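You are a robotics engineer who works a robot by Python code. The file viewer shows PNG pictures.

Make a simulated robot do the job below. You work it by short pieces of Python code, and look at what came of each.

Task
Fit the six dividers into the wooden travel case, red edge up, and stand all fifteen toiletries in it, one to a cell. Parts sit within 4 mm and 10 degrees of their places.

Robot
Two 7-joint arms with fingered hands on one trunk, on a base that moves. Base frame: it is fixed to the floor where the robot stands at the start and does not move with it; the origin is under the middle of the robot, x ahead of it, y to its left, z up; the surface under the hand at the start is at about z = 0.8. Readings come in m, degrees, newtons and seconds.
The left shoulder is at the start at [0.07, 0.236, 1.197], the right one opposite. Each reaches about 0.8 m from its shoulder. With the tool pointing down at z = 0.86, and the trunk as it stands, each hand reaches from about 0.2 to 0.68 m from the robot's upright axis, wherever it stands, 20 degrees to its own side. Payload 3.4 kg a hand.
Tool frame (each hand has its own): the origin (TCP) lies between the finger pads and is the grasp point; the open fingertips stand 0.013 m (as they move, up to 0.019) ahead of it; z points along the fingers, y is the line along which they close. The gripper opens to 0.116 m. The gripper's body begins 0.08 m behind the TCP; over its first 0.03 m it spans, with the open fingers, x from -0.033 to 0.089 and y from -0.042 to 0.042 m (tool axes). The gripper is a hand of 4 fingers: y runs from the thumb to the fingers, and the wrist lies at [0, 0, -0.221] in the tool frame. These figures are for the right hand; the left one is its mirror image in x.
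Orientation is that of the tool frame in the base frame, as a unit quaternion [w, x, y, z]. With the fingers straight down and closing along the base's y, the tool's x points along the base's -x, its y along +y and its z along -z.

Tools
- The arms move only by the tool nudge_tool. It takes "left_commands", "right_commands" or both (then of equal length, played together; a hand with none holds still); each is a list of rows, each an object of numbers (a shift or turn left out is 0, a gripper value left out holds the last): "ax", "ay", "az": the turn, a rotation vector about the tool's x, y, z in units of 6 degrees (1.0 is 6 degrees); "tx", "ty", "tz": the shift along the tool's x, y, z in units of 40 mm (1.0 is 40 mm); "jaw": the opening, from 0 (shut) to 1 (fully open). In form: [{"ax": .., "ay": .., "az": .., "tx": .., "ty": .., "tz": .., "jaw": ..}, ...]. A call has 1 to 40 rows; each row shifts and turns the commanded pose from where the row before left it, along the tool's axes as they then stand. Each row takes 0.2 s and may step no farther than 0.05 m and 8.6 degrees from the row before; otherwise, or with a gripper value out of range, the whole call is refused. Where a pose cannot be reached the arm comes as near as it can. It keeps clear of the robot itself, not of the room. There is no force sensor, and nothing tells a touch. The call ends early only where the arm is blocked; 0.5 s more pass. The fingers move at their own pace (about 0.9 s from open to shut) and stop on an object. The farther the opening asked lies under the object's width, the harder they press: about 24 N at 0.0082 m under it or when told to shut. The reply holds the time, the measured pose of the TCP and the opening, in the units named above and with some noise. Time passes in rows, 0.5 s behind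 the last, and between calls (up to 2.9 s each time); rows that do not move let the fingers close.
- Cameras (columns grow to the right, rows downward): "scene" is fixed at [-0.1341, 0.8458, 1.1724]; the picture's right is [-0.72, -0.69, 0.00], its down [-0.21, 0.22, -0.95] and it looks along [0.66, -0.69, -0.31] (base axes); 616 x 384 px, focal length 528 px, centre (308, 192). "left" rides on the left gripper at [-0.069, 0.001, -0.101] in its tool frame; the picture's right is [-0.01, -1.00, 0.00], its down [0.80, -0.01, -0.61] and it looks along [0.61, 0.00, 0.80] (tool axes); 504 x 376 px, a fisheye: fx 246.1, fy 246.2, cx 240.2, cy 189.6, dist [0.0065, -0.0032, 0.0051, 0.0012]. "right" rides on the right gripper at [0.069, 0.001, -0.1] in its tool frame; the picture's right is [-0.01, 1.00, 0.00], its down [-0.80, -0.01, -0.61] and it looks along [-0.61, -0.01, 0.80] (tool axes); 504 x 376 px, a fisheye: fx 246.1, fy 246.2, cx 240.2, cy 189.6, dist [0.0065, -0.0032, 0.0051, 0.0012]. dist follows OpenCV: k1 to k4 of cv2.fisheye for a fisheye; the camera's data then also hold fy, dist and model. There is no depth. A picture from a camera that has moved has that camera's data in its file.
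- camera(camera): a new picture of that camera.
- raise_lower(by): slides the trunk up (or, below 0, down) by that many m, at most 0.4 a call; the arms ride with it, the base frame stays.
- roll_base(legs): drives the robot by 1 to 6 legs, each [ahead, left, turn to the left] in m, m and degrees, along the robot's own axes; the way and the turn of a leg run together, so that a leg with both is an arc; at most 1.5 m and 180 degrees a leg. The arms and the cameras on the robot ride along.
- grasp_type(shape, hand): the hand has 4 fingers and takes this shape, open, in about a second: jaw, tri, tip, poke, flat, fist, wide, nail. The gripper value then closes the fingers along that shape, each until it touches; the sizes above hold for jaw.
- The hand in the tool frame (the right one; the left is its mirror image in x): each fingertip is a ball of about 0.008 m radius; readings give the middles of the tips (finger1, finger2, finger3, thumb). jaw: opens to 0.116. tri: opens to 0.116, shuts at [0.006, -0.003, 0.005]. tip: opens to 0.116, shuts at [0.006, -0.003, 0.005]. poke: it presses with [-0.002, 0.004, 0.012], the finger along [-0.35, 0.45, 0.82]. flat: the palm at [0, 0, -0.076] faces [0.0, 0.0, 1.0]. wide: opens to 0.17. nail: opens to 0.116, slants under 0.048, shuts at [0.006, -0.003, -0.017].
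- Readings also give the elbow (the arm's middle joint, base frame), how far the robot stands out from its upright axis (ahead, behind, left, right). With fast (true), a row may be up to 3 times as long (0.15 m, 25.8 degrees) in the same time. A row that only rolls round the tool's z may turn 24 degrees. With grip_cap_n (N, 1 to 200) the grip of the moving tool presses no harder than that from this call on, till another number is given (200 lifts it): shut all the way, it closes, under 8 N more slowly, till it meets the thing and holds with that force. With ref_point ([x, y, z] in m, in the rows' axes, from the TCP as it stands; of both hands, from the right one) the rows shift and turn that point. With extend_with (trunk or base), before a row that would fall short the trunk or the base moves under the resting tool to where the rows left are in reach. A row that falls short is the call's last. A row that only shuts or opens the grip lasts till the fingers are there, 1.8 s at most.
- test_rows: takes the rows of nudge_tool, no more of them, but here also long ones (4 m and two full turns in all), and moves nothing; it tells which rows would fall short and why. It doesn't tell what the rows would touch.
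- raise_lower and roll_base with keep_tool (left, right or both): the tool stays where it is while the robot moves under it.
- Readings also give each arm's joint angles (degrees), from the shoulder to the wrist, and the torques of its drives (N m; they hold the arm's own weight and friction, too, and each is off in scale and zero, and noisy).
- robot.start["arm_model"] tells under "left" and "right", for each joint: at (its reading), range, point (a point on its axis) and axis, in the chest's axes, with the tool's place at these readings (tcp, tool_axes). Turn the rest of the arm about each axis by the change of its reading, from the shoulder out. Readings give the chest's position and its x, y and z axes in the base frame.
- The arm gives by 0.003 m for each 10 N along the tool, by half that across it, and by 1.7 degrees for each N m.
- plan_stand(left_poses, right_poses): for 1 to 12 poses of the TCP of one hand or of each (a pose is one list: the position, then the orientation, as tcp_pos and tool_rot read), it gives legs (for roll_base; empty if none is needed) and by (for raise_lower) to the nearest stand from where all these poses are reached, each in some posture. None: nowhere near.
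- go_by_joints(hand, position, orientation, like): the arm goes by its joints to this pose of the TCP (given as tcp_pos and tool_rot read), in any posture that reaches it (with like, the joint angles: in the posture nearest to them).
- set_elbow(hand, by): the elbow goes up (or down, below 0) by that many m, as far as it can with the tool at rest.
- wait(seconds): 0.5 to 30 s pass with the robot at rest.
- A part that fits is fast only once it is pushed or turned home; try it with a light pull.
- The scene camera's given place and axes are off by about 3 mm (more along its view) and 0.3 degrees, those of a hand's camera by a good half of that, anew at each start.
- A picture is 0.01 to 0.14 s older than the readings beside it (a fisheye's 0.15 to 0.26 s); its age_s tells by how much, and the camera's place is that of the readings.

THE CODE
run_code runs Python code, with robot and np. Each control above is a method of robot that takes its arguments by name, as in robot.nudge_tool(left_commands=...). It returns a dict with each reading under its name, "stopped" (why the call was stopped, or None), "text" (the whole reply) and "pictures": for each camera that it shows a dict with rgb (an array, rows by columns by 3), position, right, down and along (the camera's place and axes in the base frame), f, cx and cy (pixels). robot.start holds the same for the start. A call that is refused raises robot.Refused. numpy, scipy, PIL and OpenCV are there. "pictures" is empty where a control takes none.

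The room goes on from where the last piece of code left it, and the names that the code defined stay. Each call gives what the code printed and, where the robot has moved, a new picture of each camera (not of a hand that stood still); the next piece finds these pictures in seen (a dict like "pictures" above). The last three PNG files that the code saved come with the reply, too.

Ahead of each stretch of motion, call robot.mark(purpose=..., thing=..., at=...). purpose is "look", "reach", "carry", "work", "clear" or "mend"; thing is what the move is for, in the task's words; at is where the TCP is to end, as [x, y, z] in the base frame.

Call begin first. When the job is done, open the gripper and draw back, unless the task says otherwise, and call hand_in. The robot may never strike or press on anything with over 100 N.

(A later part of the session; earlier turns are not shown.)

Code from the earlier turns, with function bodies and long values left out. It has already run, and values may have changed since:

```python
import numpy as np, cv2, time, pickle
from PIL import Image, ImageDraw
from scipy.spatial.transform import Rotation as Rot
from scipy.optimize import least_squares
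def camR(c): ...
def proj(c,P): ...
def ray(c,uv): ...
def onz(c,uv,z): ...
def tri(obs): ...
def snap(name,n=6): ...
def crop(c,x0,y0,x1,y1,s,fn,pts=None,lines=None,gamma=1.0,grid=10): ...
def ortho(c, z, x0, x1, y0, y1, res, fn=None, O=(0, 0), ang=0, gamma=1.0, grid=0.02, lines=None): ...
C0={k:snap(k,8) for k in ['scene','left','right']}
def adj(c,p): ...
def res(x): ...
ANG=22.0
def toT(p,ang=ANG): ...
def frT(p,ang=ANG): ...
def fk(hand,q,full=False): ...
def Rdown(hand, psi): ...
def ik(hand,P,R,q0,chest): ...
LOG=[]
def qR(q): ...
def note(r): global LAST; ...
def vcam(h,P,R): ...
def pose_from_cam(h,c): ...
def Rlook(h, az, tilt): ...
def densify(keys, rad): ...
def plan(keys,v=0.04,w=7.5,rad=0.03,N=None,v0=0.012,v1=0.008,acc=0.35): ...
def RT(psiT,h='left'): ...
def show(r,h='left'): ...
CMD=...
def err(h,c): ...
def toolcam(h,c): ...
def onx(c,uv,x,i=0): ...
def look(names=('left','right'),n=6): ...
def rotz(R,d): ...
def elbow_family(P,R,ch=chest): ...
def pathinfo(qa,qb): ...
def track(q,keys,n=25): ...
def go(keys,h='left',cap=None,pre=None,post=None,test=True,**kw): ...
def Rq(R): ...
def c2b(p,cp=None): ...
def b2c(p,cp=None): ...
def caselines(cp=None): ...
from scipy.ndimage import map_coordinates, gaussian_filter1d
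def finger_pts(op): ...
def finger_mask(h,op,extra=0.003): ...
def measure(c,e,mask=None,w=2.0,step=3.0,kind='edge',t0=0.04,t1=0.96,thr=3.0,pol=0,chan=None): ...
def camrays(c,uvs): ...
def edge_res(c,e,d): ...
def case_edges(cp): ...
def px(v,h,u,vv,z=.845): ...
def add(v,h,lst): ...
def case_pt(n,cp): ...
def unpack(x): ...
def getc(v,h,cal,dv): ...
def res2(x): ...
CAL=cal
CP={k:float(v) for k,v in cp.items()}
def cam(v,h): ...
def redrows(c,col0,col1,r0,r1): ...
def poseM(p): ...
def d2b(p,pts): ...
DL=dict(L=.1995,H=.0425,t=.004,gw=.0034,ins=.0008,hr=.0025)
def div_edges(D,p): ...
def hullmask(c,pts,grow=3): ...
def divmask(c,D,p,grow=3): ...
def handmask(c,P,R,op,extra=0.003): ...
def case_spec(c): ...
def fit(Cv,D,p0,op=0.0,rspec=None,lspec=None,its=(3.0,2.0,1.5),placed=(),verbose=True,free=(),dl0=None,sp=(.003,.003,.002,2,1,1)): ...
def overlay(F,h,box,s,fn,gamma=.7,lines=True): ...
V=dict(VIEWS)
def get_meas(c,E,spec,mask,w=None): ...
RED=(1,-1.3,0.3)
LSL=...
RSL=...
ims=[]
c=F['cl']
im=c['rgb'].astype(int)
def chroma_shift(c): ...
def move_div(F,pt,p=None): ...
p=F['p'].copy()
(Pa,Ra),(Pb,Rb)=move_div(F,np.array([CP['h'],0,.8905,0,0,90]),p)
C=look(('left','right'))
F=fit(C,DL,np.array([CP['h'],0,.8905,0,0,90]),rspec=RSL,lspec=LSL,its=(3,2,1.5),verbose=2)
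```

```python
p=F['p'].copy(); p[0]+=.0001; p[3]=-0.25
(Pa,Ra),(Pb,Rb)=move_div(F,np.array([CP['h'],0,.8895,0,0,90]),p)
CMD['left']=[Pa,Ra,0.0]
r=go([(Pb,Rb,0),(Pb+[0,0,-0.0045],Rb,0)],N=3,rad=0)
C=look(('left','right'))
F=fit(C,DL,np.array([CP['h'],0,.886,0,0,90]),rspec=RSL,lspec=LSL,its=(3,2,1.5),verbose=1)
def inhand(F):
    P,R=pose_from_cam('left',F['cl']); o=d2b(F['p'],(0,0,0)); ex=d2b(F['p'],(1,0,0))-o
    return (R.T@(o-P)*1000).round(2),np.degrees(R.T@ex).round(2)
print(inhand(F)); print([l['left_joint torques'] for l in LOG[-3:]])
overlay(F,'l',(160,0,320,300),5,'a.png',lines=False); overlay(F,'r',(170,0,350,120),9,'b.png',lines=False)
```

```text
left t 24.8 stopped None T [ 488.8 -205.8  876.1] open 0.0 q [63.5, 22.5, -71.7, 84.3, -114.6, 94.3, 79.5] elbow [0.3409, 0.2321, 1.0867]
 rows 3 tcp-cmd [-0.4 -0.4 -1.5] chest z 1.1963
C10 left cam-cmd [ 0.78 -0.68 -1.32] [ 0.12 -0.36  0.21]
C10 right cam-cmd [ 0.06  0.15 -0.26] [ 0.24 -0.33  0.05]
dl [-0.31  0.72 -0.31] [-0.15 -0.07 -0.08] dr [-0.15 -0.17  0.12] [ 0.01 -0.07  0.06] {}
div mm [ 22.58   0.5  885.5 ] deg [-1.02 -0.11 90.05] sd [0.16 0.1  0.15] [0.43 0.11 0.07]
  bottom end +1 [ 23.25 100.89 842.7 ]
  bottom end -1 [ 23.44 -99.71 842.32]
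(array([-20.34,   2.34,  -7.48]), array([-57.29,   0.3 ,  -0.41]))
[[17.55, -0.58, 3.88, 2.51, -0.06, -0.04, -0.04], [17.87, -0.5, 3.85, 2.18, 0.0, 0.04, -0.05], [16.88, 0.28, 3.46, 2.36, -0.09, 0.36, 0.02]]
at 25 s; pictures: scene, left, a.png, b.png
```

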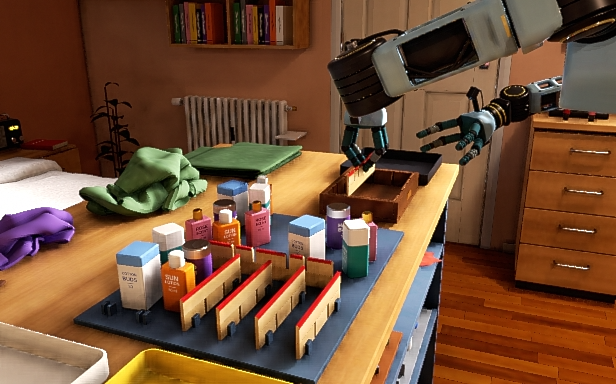

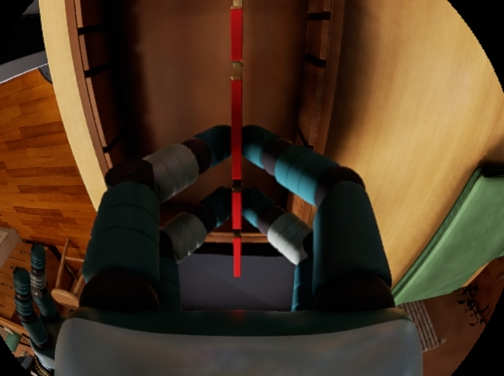

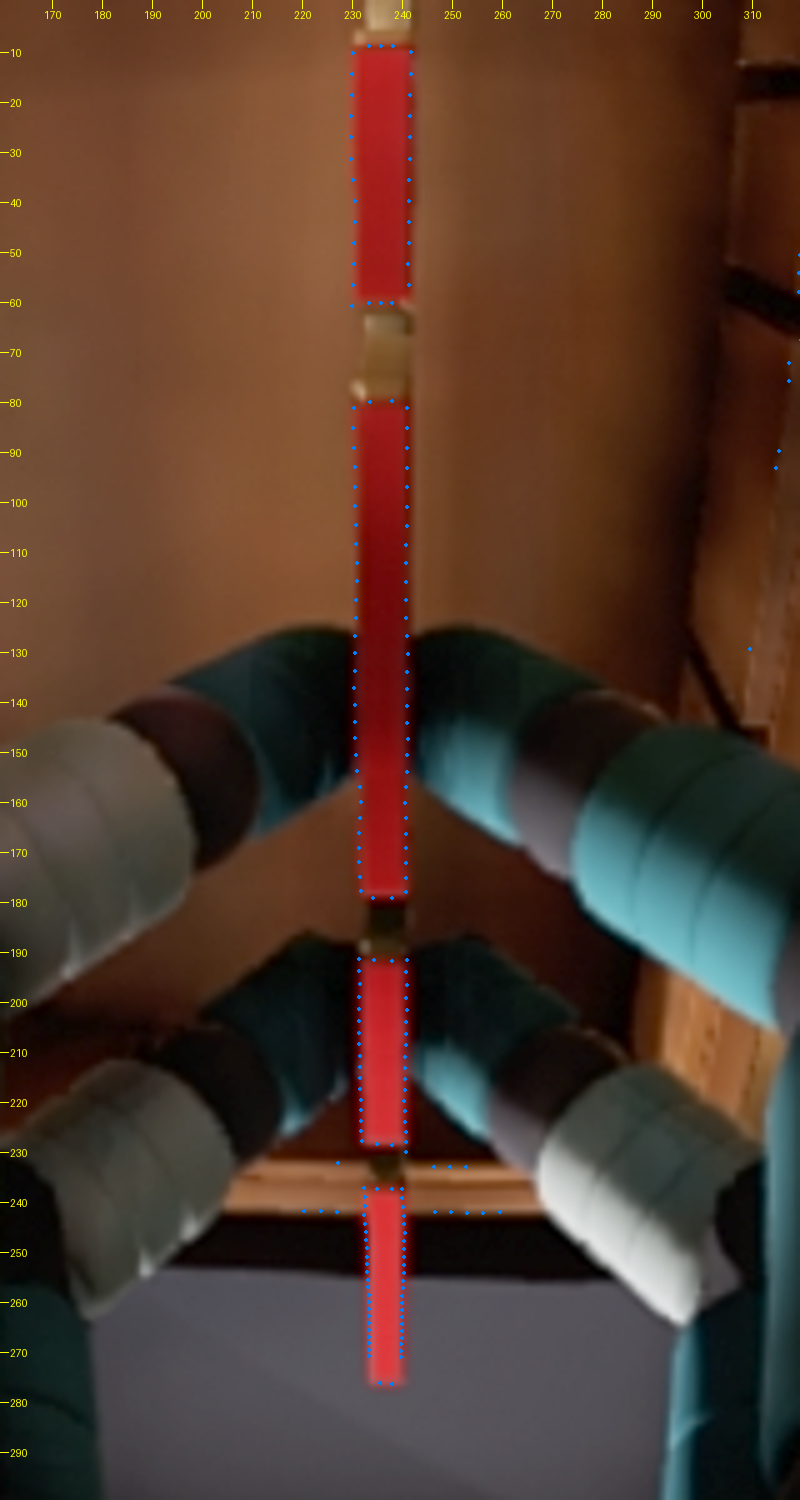

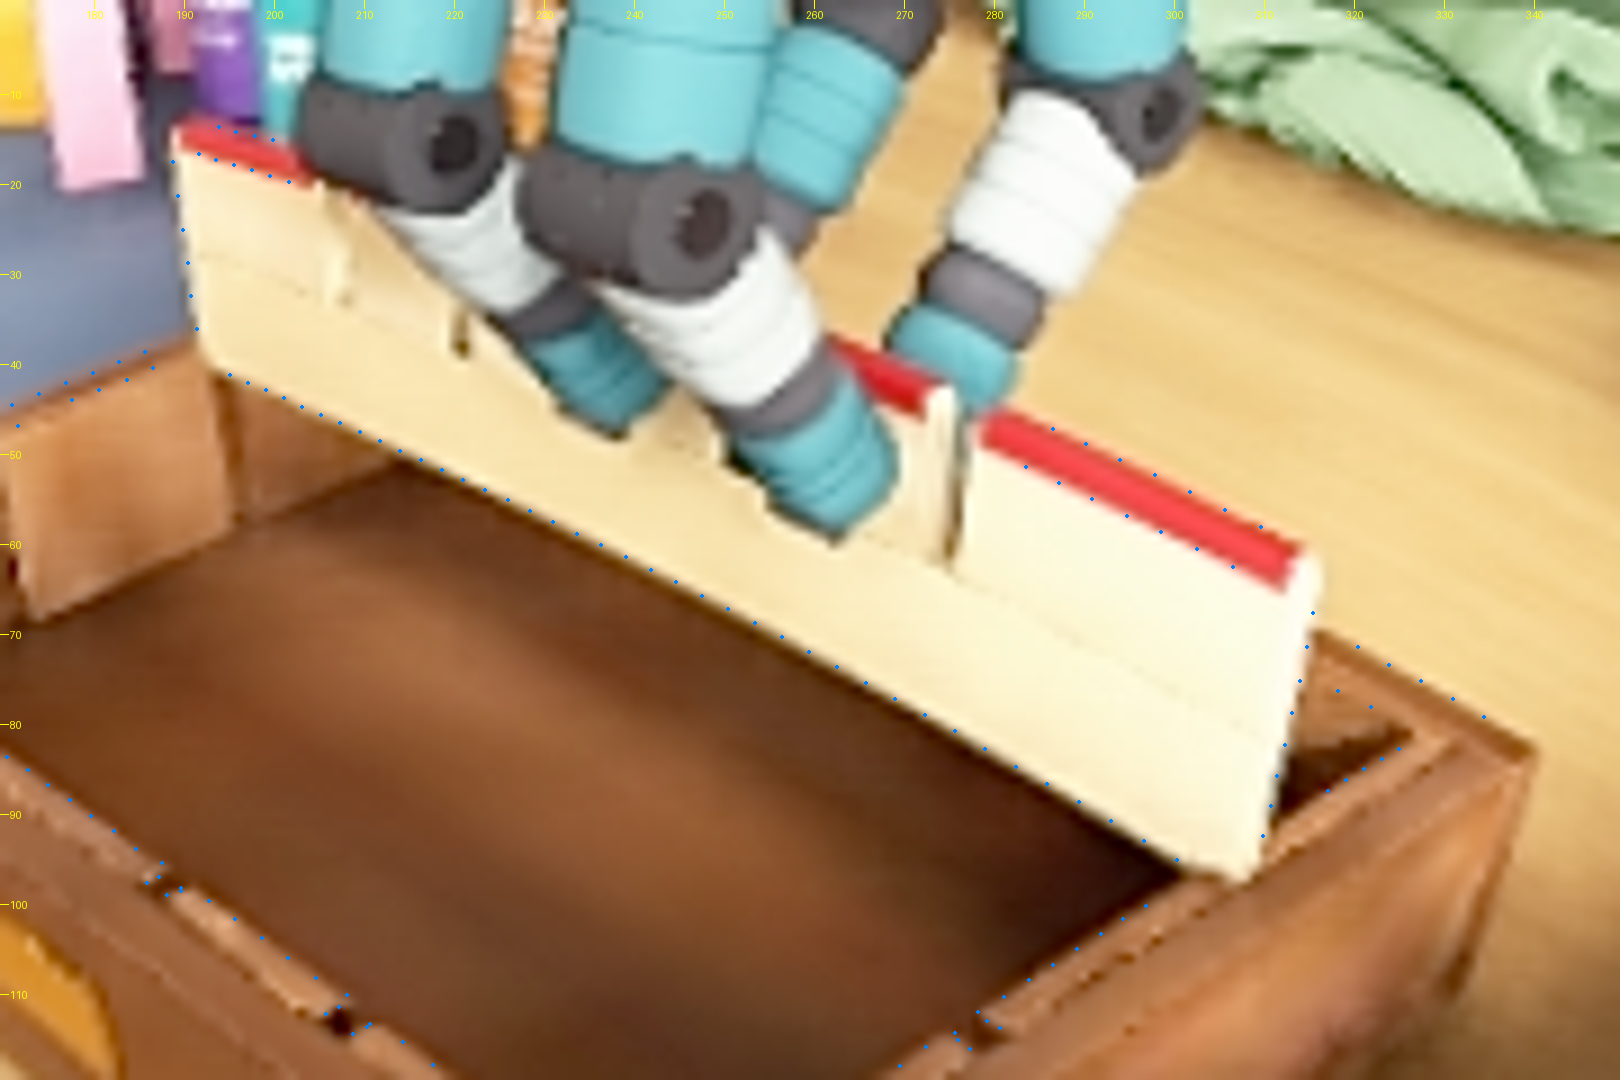

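```python
robot.mark(purpose='work',thing='first long divider',at=(CMD['left'][0]+[0,0,-0.033]).tolist())
P,R,_=CMD['left']
r=go([(P+frT((0,-0.0003,-0.033)),R,0)],v=0.007,v0=0.005,v1=0.003)
C=look(('left','right'))
RSI=[('botp',dict(thr=8,pol=-8,twin='topp',t0=.45),1),('redp',dict(chan=(0,1,0),thr=15,pol=-8,twin='botp'),.7),('topm',dict(chan=RED,thr=15,pol=-8,twin='redp'),.7)]
F=fit(C,DL,np.array([CP['h'],0,.8535,0,0,90]),rspec=RSI,lspec=LSL,its=(3,2,1.5),verbose=1)
print(inhand(F)); print([l['left_joint torques'] for l in LOG[-3:]])
overlay(F,'l',(60,0,420,300),4,'a.png',lines=False); overlay(F,'r',(120,0,350,170),7,'b.png',lines=False)
```

```text
left t 26.5 stopped None T [ 487.9 -204.8  845.6] open 0.0007 q [61.1, 22.2, -73.3, 82.3, -116.6, 90.7, 78.6] elbow [0.3319, 0.2301, 1.079]
 rows 6 tcp-cmd [-1.3  0.9  1. ] chest z 1.1963
C11 left cam-cmd [0.19 0.82 2.04] [ 0.07 -0.52  0.13]
C11 right cam-cmd [-0.35  0.11 -0.15] [ 0.24 -0.35  0.05]
dl [-0.48  1.22  0.91] [-0.13 -0.11 -0.07] dr [ 0.52  0.52 -0.15] [ 0.05 -0.02  0.07] {}
div mm [ 22.01   0.52 855.42] deg [-1.29  0.06 89.95] sd [0.14 0.08 0.17] [0.53 0.13 0.08]
  bottom end +1 [ 23.07 100.77 812.32]
  bottom end -1 [ 22.89 -99.83 812.54]
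(array([-20.24,   2.12,  -7.75]), array([-57.29,   0.29,  -0.26]))
[[17.87, -0.5, 3.85, 2.18, 0.0, 0.04, -0.05], [16.88, 0.28, 3.46, 2.36, -0.09, 0.36, 0.02], [12.37, 1.12, 1.69, 1.36, 0.18, 0.86, -0.05]]
at 27 s; pictures: scene, left, a.png, b.png
```

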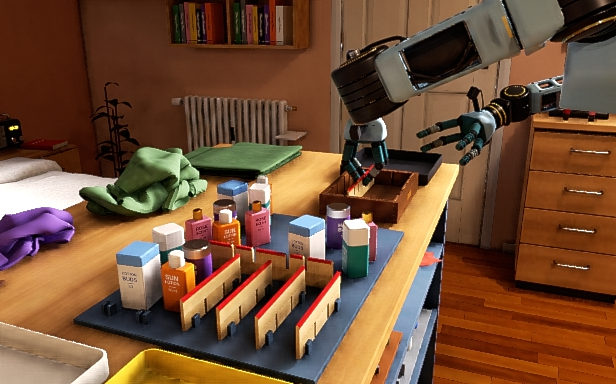

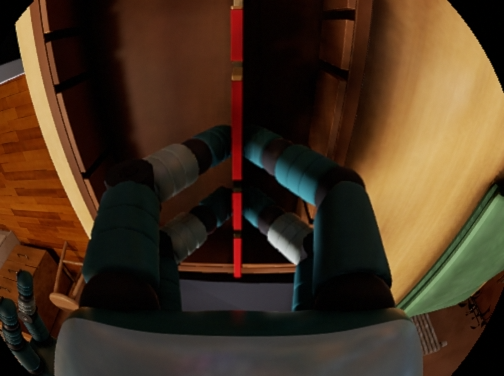

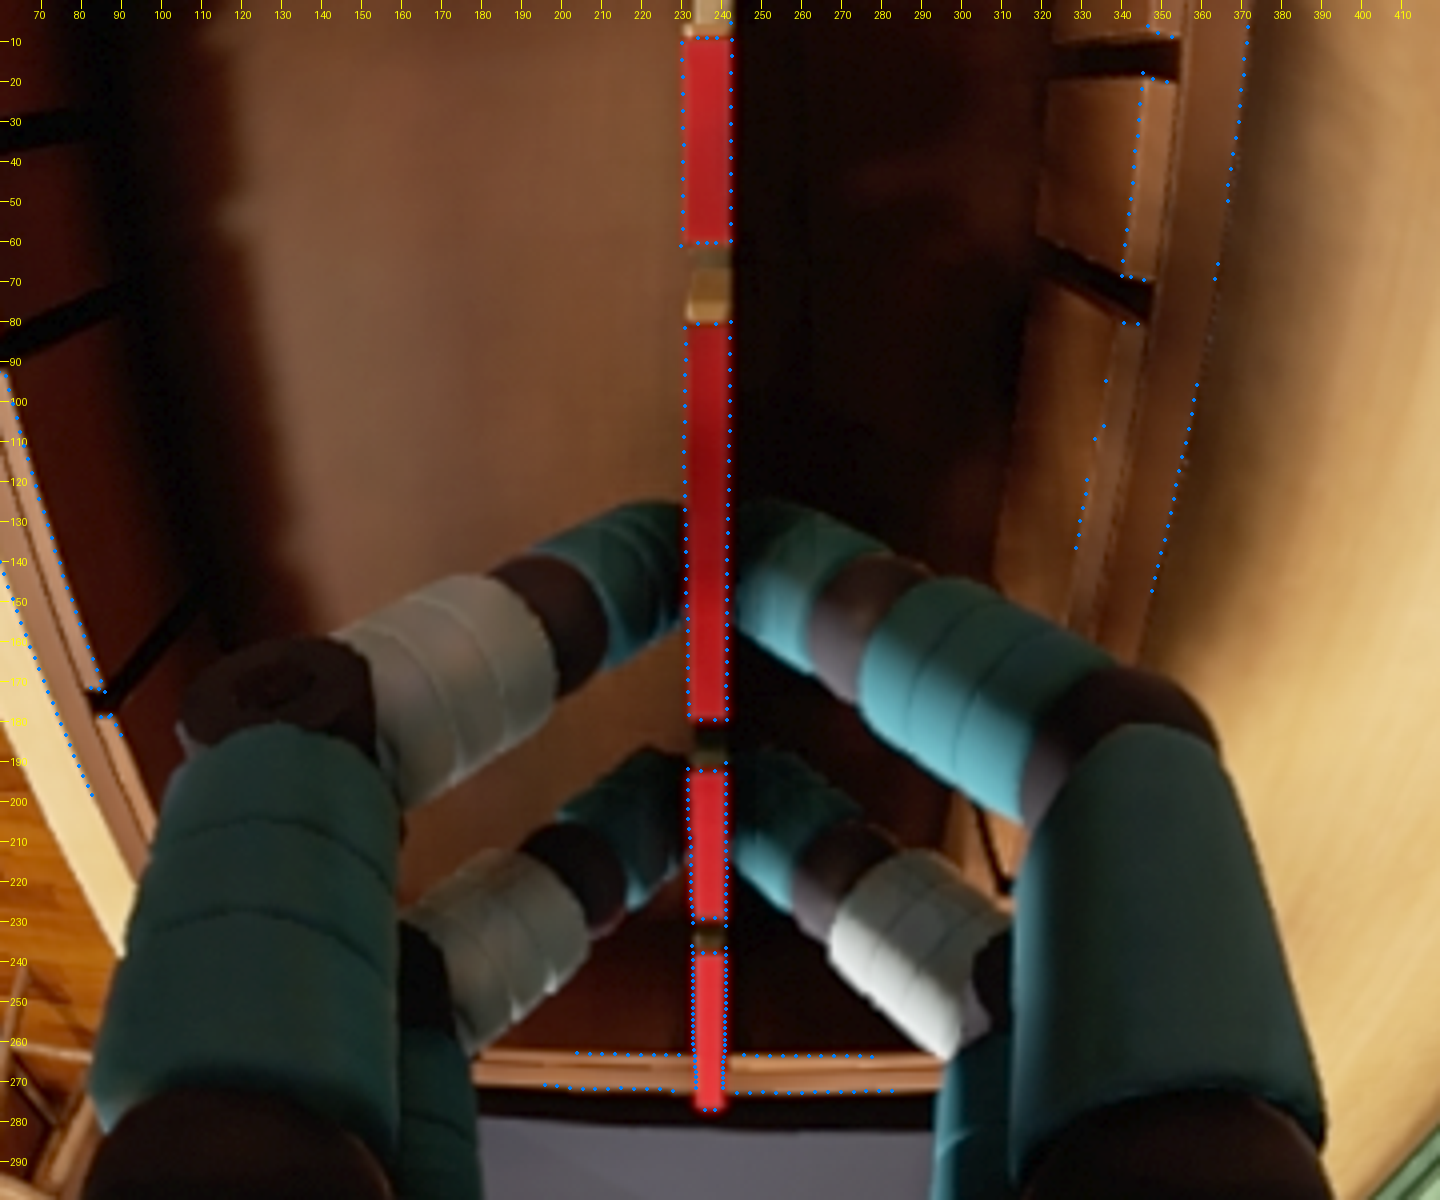

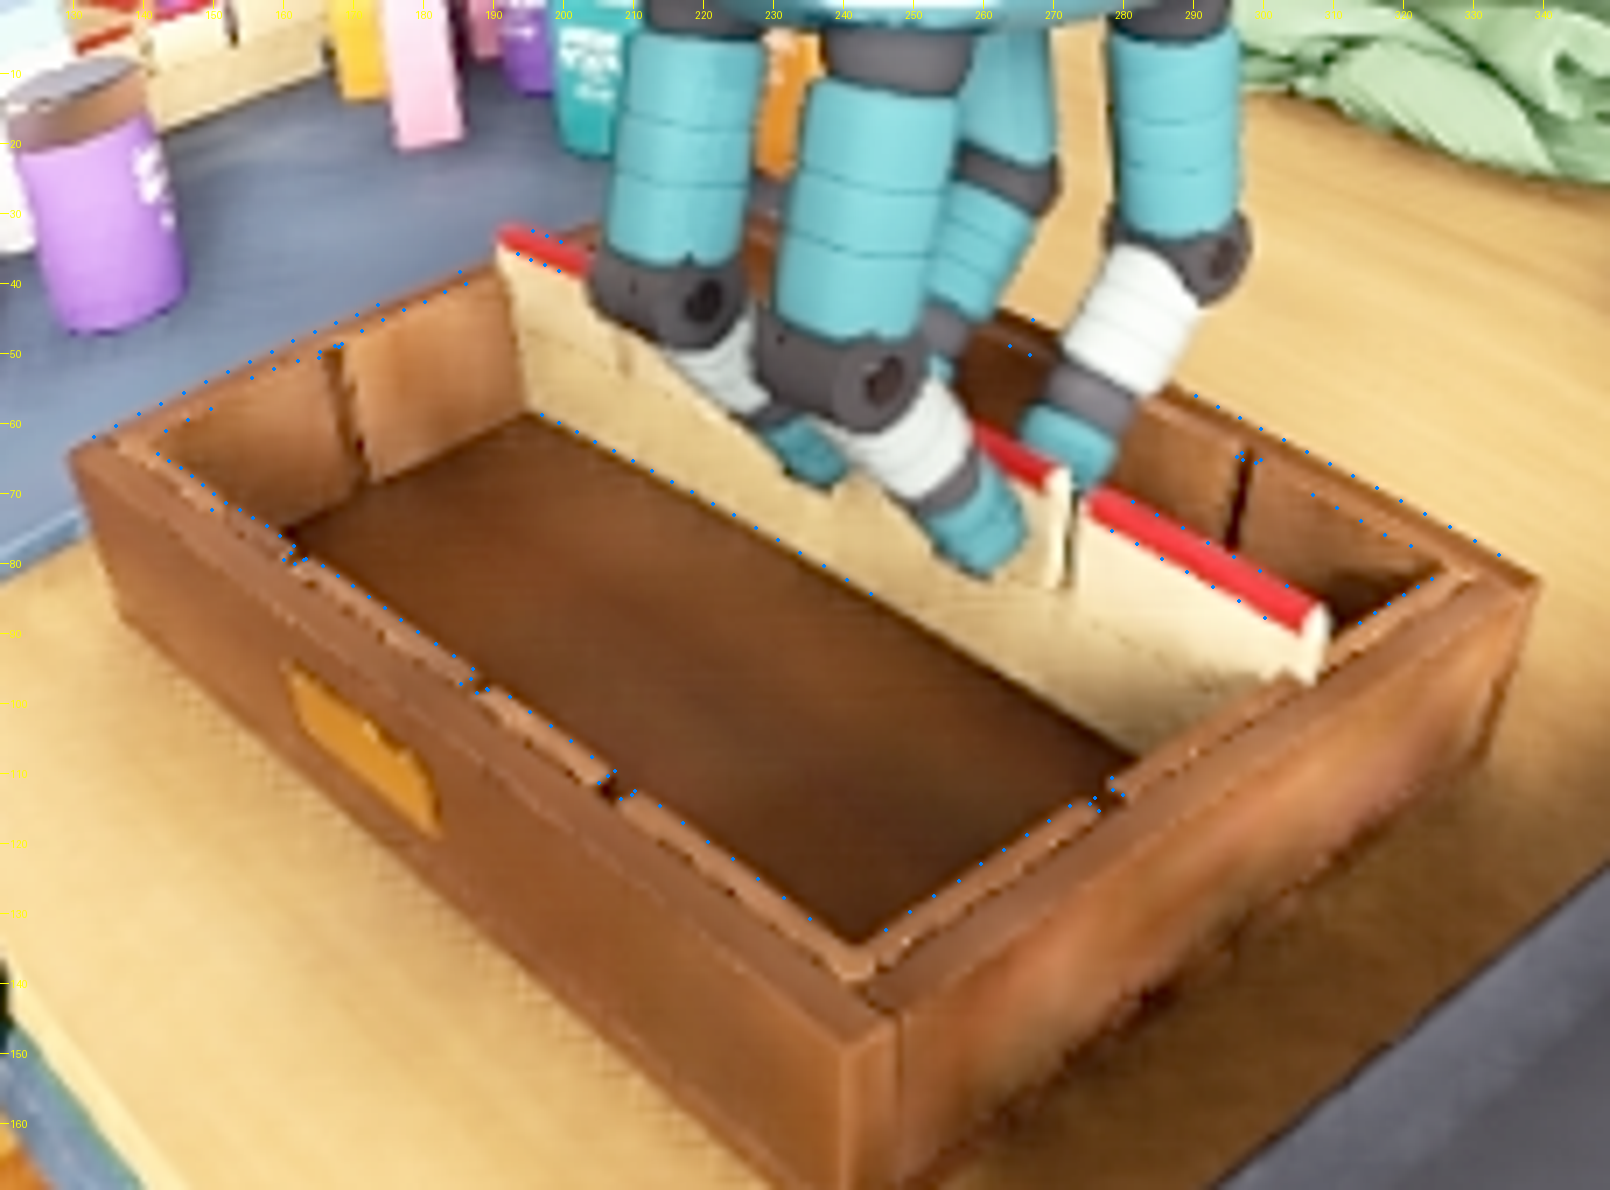

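```python
PLACED=[(dict(DL),np.array([CP['h'],0,.8552,0,0,90]))]
P,R=pose_from_cam('left',F['cl']); P=P+[0,0,-0.002]; CMD['left']=[P,R,0.0]
robot.mark(purpose='clear',thing='first long divider',at=(P+[0,0,0.06]).tolist())
r=go([(P+[0,0,0.002],R,0.14)],N=1,post=[dict(jaw=0.14)])
robot.mark(purpose='reach',thing='second long divider',at=frT((0.539,0.2166,0.846)).tolist())
r=go([(P+[0,0,0.085],R,0.14),(frT((0.539,0.2166,0.935)),RT(0.3),0.14)],rad=0.05)
C=look(('left','right','scene'))
crop(C['left'],0,0,504,320,3,'a.png',gamma=0.7,grid=20)
crop(C['right'],120,0,350,170,7,'b.png',gamma=0.7)
```

```text
left t 27.5 stopped None T [ 488.7 -204.7  844.5] open 0.0187 q [61.2, 22.1, -73.3, 82.0, -116.5, 90.7, 78.4] elbow [0.3383, 0.2291, 1.0785]
 rows 2 tcp-cmd [ 0.1  0.  -3.3] chest z 1.197
left t 32.6 stopped None T [537.8 213.3 931.3] open 0.0186 q [54.5, 93.2, -63.2, 103.8, -90.2, 81.1, -56.6] elbow [0.1179, 0.4273, 1.1983]
 rows 18 tcp-cmd [-1.2 -3.3 -3.7] chest z 1.1961
C12 left cam-cmd [-0.93 -3.86 -3.51] [-0.12  0.24 -0.06]
C12 right cam-cmd [-0.3   0.08  0.45] [ 0.06 -0.29  0.11]
at 33 s; pictures: scene, left, a.png, b.png
```

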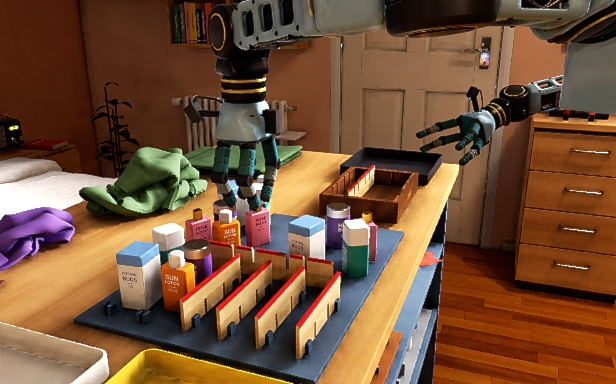

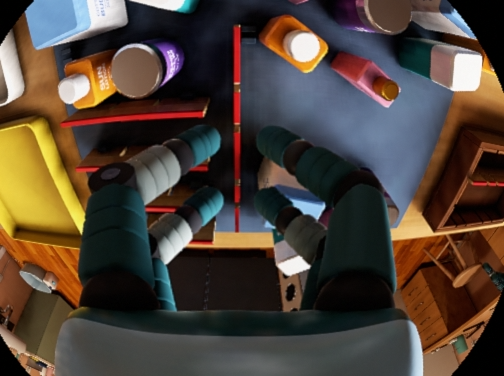

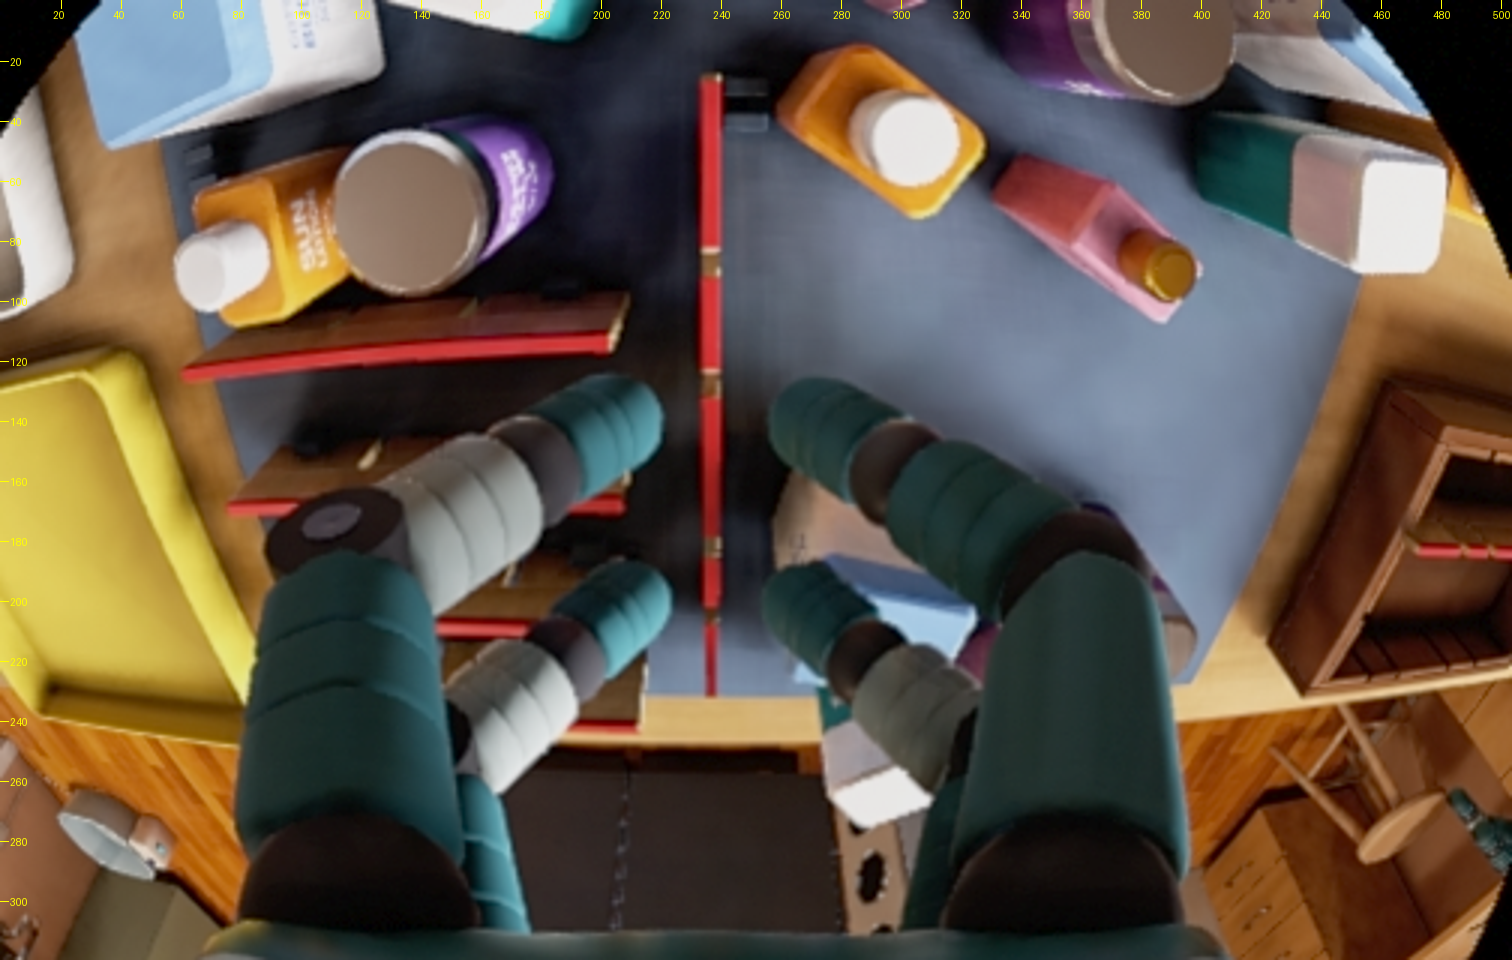

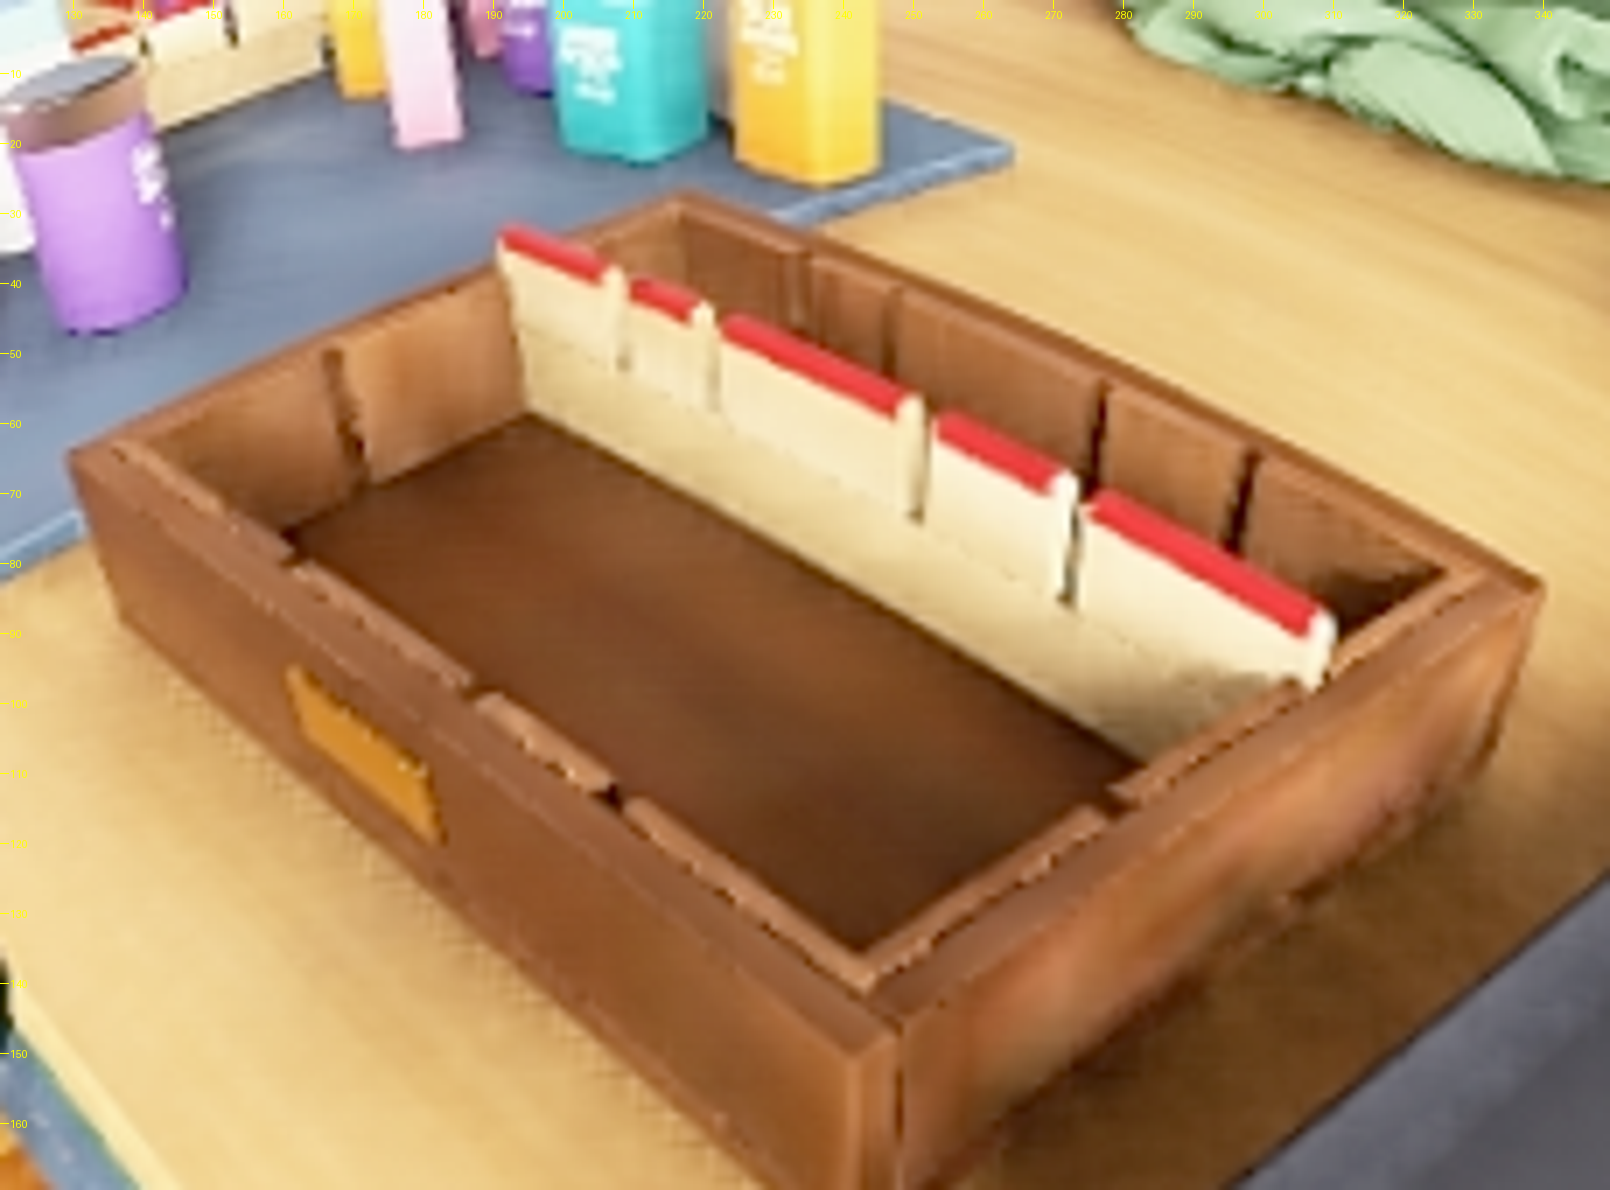

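```python
def setMC():
    global MC
    MC={}
    for h in ['left','right']:
        c=adj(toolcam(h,C0[h]),CAL[h[0]]); MC[h]=(c['position'],camR(c).T)
setMC()
def tool_of(c,h='left'):
    R=camR(c).T@MC[h][1].T; return c['position']-R@MC[h][0],R
def inhand(F):
    P,R=tool_of(F['cl']); o=d2b(F['p'],(0,0,0)); ex=d2b(F['p'],(1,0,0))-o
    return (R.T@(o-P)*1000).round(2),np.degrees(R.T@ex).round(2)
print(inhand(F))
def move_div(F,pt,p=None):
    p=F['p'] if p is None else p
    def frame(p):
        o=d2b(p,(0,0,0)); return o,np.stack([d2b(p,e)-o for e in np.eye(3)],1)
    o0,R0=frame(p); o1,R1=frame(pt); P,R=tool_of(F['cl']); dR=R1@R0.T
    return (P,R),(o1+dR@(P-o0),dR@R)
def Tdiv(u,v,z,yawT):
    q=b2c(frT((u,v,z))); return np.array([q[0],q[1],q[2],0,0,yawT-CP['yaw']])
def fit_standing(c,D,p0,op,spec=None,its=(5,3,2),zs=.0007):
    x=np.array(p0,float); spec=spec or LSL; m=finger_mask('left',op,0.001)
    for w in its:
        M=[(n,wt,camrays(c,uv)) for n,uv,wt in get_meas(c,div_edges(D,x),spec,m,w)]
        def f(x):
            E=div_edges(D,x); return np.concatenate([edge_res(c,E[n],d)/.4*wt/np.sqrt(max(1,len(d)/8)) for n,wt,d in M]+[(x-p0)/np.array([.005,.005,zs,.1,.15,2])])
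        s=least_squares(f,x,loss='soft_l1',x_scale=[1e-3]*3+[.3]*3); x=s.x
    print('standing T',(toT(d2b(x,(0,0,0)))*1000).round(2),'yawT',round(x[5]+CP['yaw'],2),'pitch',round(x[4],2),'n',[(n,len(d)) for n,_,d in M],'rms',np.sqrt(np.mean(s.fun**2)).round(2))
    return x
cl=cam('C12','left')
pB=fit_standing(cl,DL,Tdiv(.510,.2163,.853,180.6),.0186)
P,R=tool_of(cl); print(toT(P),np.degrees(Rot.from_matrix(R@RT(0).T).as_rotvec()))
print('A on mat:'); fit_standing(cam('C3','left'),DL,Tdiv(.507,-.015,.853,-1),.018);fit_standing(cam('C2','left'),DL,Tdiv(.507,-.015,.853,-1),.018)
ortho(cl,0.873,0.48,0.66,0.06,0.38,0.0002,'a.png',ang=ANG,gamma=0.8,grid=0.01)
```

```text
(array([-22.13,   2.21,  -8.68]), array([-57.29,   0.22,  -0.3 ]))
standing T [511.61 215.72 852.13] yawT 180.4 pitch -0.04 n [('topp', 63), ('topm', 62), ('n1p', 2), ('n1m', 2), ('n2p', 2), ('n2m', 2), ('n3p', 2), ('n3m', 2), ('n4p', 2), ('n4m', 2), ('eP', 2), ('eM', 2)] rms 0.57
[0.5381 0.2127 0.9315] [-0.1964  0.1805  0.2377]
A on mat:
standing T [508.12 -14.27 852.08] yawT -1.01 pitch -0.31 n [('topp', 86), ('topm', 87), ('n1m', 3), ('n2p', 2), ('n2m', 2), ('n3p', 2), ('n3m', 2), ('n4p', 2), ('n4m', 2), ('eM', 2)] rms 0.42
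standing T [508.22 -14.97 852.58] yawT -1.05 pitch -0.09 n [('topp', 61), ('topm', 61), ('n1p', 2), ('n1m', 2), ('n2p', 2), ('n2m', 2), ('n3p', 2), ('n3m', 2), ('n4p', 2), ('n4m', 2), ('eP', 2), ('eM', 2)] rms 0.45
at 33 s; pictures: a.png
```

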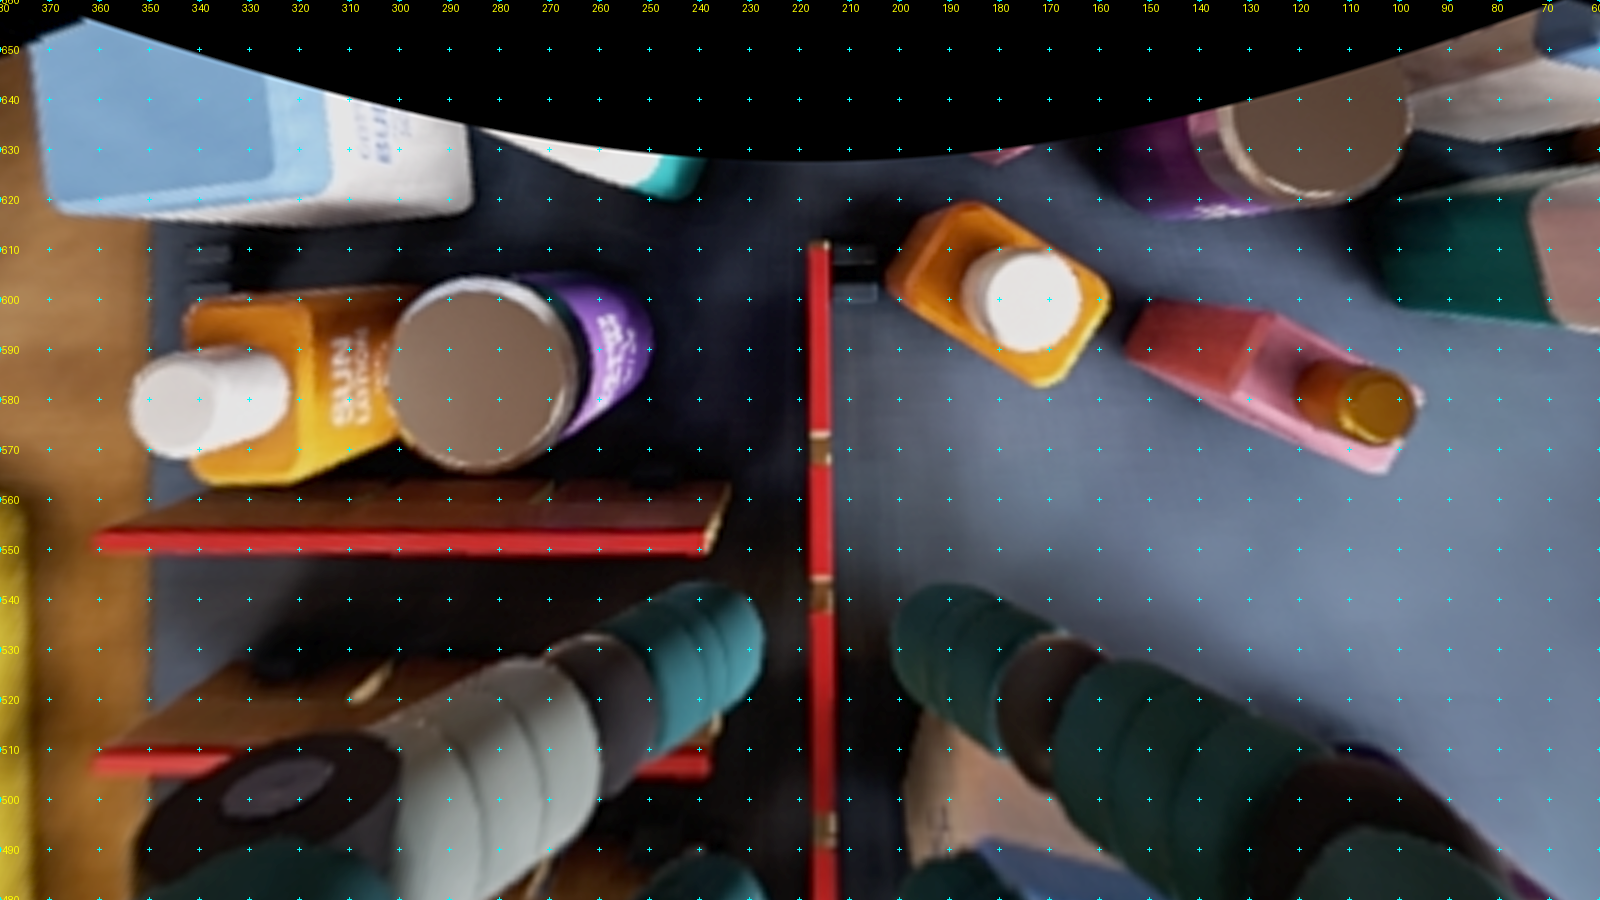

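```python
CMD['left']=[P,R,0.14]
robot.mark(purpose='reach',thing='second long divider',at=frT((0.539,0.214,0.8445)).tolist())
r=go([(frT((0.539,0.214,0.90)),RT(0.1),0.14),(frT((0.539,0.214,0.8445)),RT(0.1),0.14)],rad=0.02)
C=look(('left',))
def cl_of(C): return adj(C['left'],CAL['l'])
def rel_standing(c,p):
    P,R=tool_of(c); o=R.T@(d2b(p,(0,0,0))-P); ex=R.T@(d2b(p,(1,0,0))-d2b(p,(0,0,0))); ex=ex*np.sign(-ex[0])
    y0=o[1]-o[0]*ex[1]/ex[0]; yaw=np.degrees(np.arctan2(ex[1],-ex[0]))
    print('in tool: centre x %.1f, y at TCP %.2f, top z %.1f, yaw %.2f'%(o[0]*1e3,y0*1e3,o[2]*1e3,yaw),'tool T',(toT(P)*1e3).round(1),'tilt',np.degrees(R[:2,2]).round(2)); return o,y0,yaw
pB=fit_standing(cl_of(C),DL,pB,.0186); rel_standing(cl_of(C),pB)
crop(C['left'],100,0,380,300,4,'a.png',gamma=0.7)
```

```text
left t 34.4 stopped None T [538.9 215.8 844.2] open 0.0186 q [47.1, 88.2, -68.9, 98.5, -94.9, 68.6, -56.7] elbow [0.1338, 0.4265, 1.1795]
 rows 6 tcp-cmd [-0.1  1.8 -0.3] chest z 1.1961
C13 left cam-cmd [0.17 3.11 1.47] [ 0.12 -0.19  0.22]
standing T [510.47 217.31 852.27] yawT 180.47 pitch -0.24 n [('topp', 81), ('topm', 79), ('n1p', 2), ('n1m', 2), ('n2p', 2), ('n2m', 2), ('n3p', 2), ('n3m', 2), ('n4p', 2), ('n4m', 2), ('eM', 3)] rms 0.41
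in tool: centre x 28.7, y at TCP 0.44, top z -6.4, yaw 0.15 tool T [539.2 217.1 846. ] tilt [0.13 0.18]
at 34 s; pictures: scene, left, a.png
```

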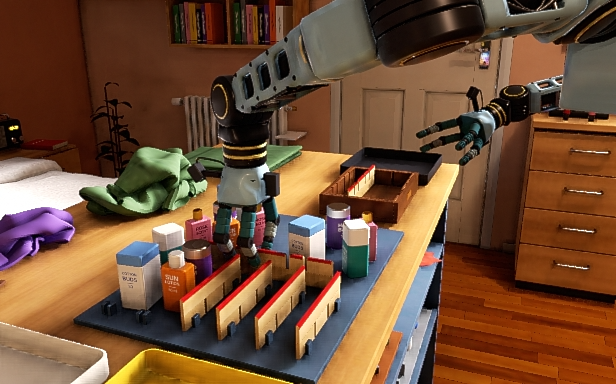

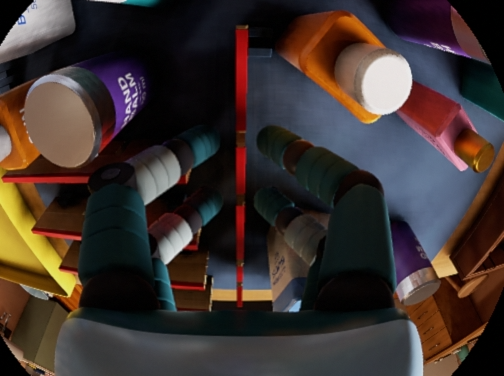

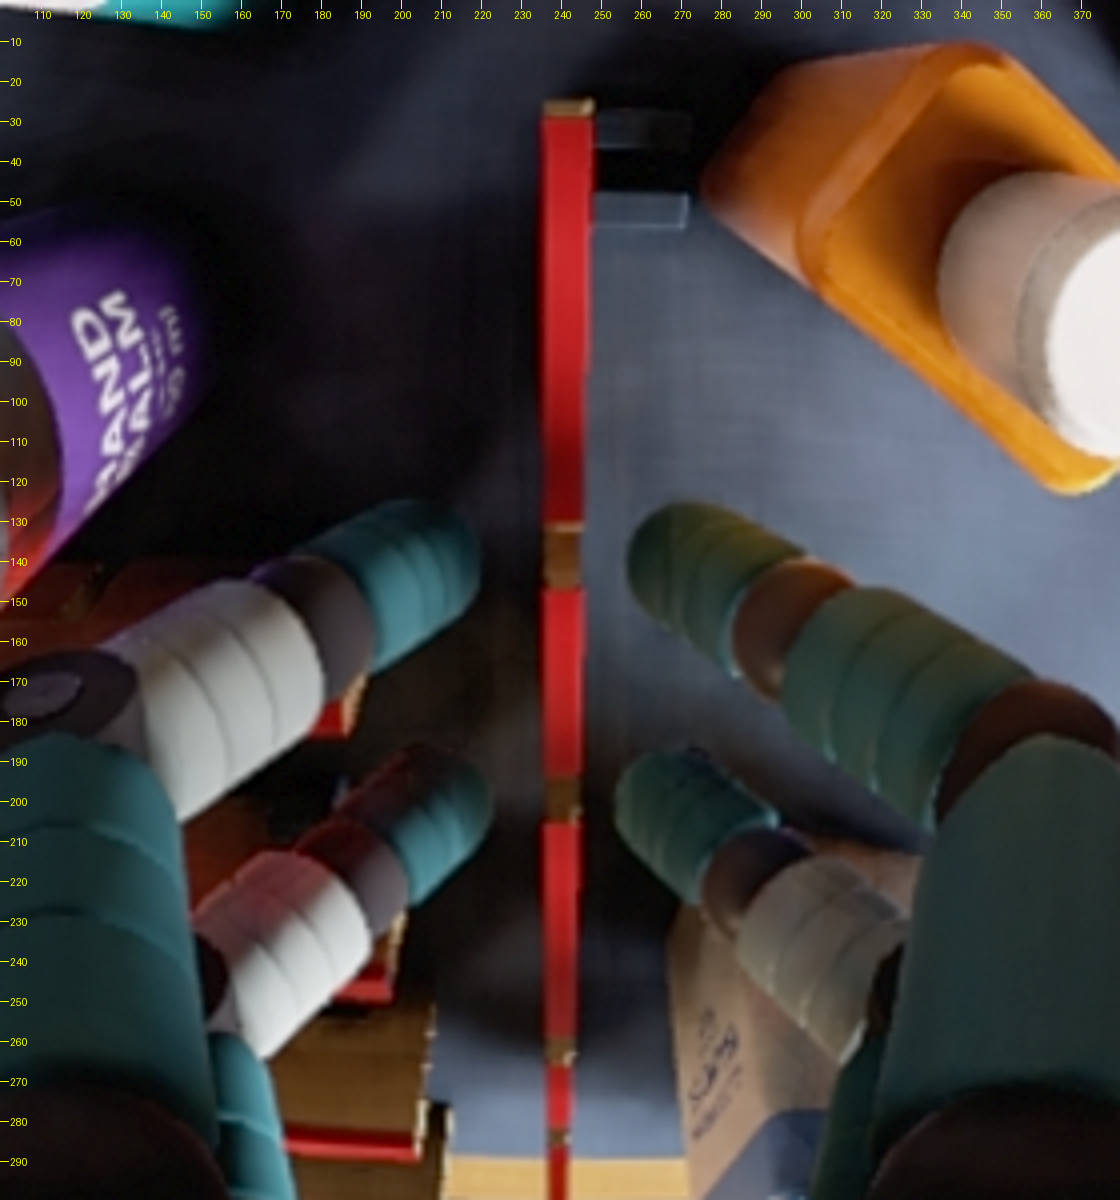

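```python
P,R=tool_of(cl_of(C)); CMD['left']=[P,R,0.14]
r=go([(P+frT((0,-0.0013,-0.001)),R,0.14)],post=[dict(jaw=0.14),dict(jaw=0.0)])
Cg=look(('left',),3)
def RC(psi): return Rdown('left',psi+ANG+CP['yaw'])
P=CMD['left'][0]
Pt=c2b((-CP['h']-0.0019,-0.0287,0.8895))
robot.mark(purpose='carry',thing='second long divider',at=(Pt+[0,0,-0.042]).tolist())
r=go([(P+[0,0,0.10],R,0),(frT((0.48,0.0,0.945)),RT(-50),0),(Pt+[0,0,0.04],RC(-90.25),0),(Pt,RC(-90.25),0)],rad=[0.025,0.08,0.025])
C=look(('left','right'))
F=fit(C,DL,np.array([-CP['h'],0,.897,0,0,90]),rspec=RSL,lspec=LSL,its=(6,4,2,1.5),verbose=2,placed=PLACED)
print(inhand(F))
overlay(F,'l',(60,0,420,310),4,'a.png'); overlay(F,'r',(120,0,350,170),7,'b.png')
```

```text
left t 36.3 stopped None T [538.7 216.  844.6] open 0.0034 q [47.0, 88.0, -68.9, 98.3, -95.0, 68.5, -56.6] elbow [0.1339, 0.4288, 1.1782]
 rows 3 tcp-cmd [-0.5  0.2 -0.4] chest z 1.1961
C14 left cam-cmd [ 0.4   0.23 -0.35] [-0.14  0.12 -0.06]
left t 41.5 stopped None T [ 440.6 -214.3  887.6] open 0.0034 q [66.2, 23.1, -77.2, 93.7, -111.6, 94.3, -90.3] elbow [0.3405, 0.2363, 1.097]
 rows 20 tcp-cmd [ 0.2  0.1 -1.9] chest z 1.1992
C15 left cam-cmd [ 2.    0.62 -3.27] [ 0.19  0.05 -0.08]
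C15 right cam-cmd [-1.14  0.19  1.09] [ 0.29 -0.34  0.06]
dl [ 3.58  0.91 -2.67] [-0.11  0.18  0.14] dr [1.29 0.69 1.44] [ 0.06 -0.01  0.02] {}
div mm [-24.57  -0.13 898.13] deg [-0.05 -0.08 90.2 ] sd [0.21 0.16 0.17] [0.42 0.12 0.08]
l:cF(20)0.1 l:aF(28)0.5 l:tF3m(2)0.3 l:tF4p(2)-0.1 l:tF4m(2)0.0 l:cN(19)-0.0 l:aN(25)-0.2 l:tN4p(2)0.2 l:tN4m(2)-0.4 l:cL(6)-0.1 l:aL(20)0.2 l:cR(51)-0.2 l:aR(78)0.2 r:cF(8)-0.0 r:aF(24)0.3 r:tF1m(1)0.1 r:tF3p(2)0.3 r:tF3m(2)-0.1 r:tF4p(2)0.8 r:tF4m(2)0.2 r:cN(38)-0.1 r:tN1p(2)-1.5 r:tN2p(2)-0.2 r:tN2m(2)-0.0 r:tN3p(2)-0.2 r:tN3m(2)0.1 r:tN4p(2)0.3 r:tN4m(2)0.2 r:cL(4)0.0 r:aL(9)-0.2 r:cR(16)-0.3 r:tR2p(2)0.1 r:tR2m(2)0.0 l:topp(79)0.0 l:topm(79)0.0 l:n1p(2)0.2 l:n1m(2)-0.0 l:n2p(2)-0.1 l:n2m(2)0.0 l:n3p(2)-0.1 l:n3m(2)-0.5 l:n4p(2)0.4 l:n4m(2)-0.7 l:eM(3)0.4 r:botp(40)0.1 r:vPp(6)-0.2 r:vMm(9)0.0 r:redp(5)0.1 r:topm(6)0.4
  bottom end +1 [-24.89 100.23 855.26]
  bottom end -1 [ -24.18 -100.37  855.  ]
(array([28.77,  1.58, -8.94]), array([57.29, -0.54,  0.23]))
at 42 s; pictures: scene, left, a.png, b.png
```

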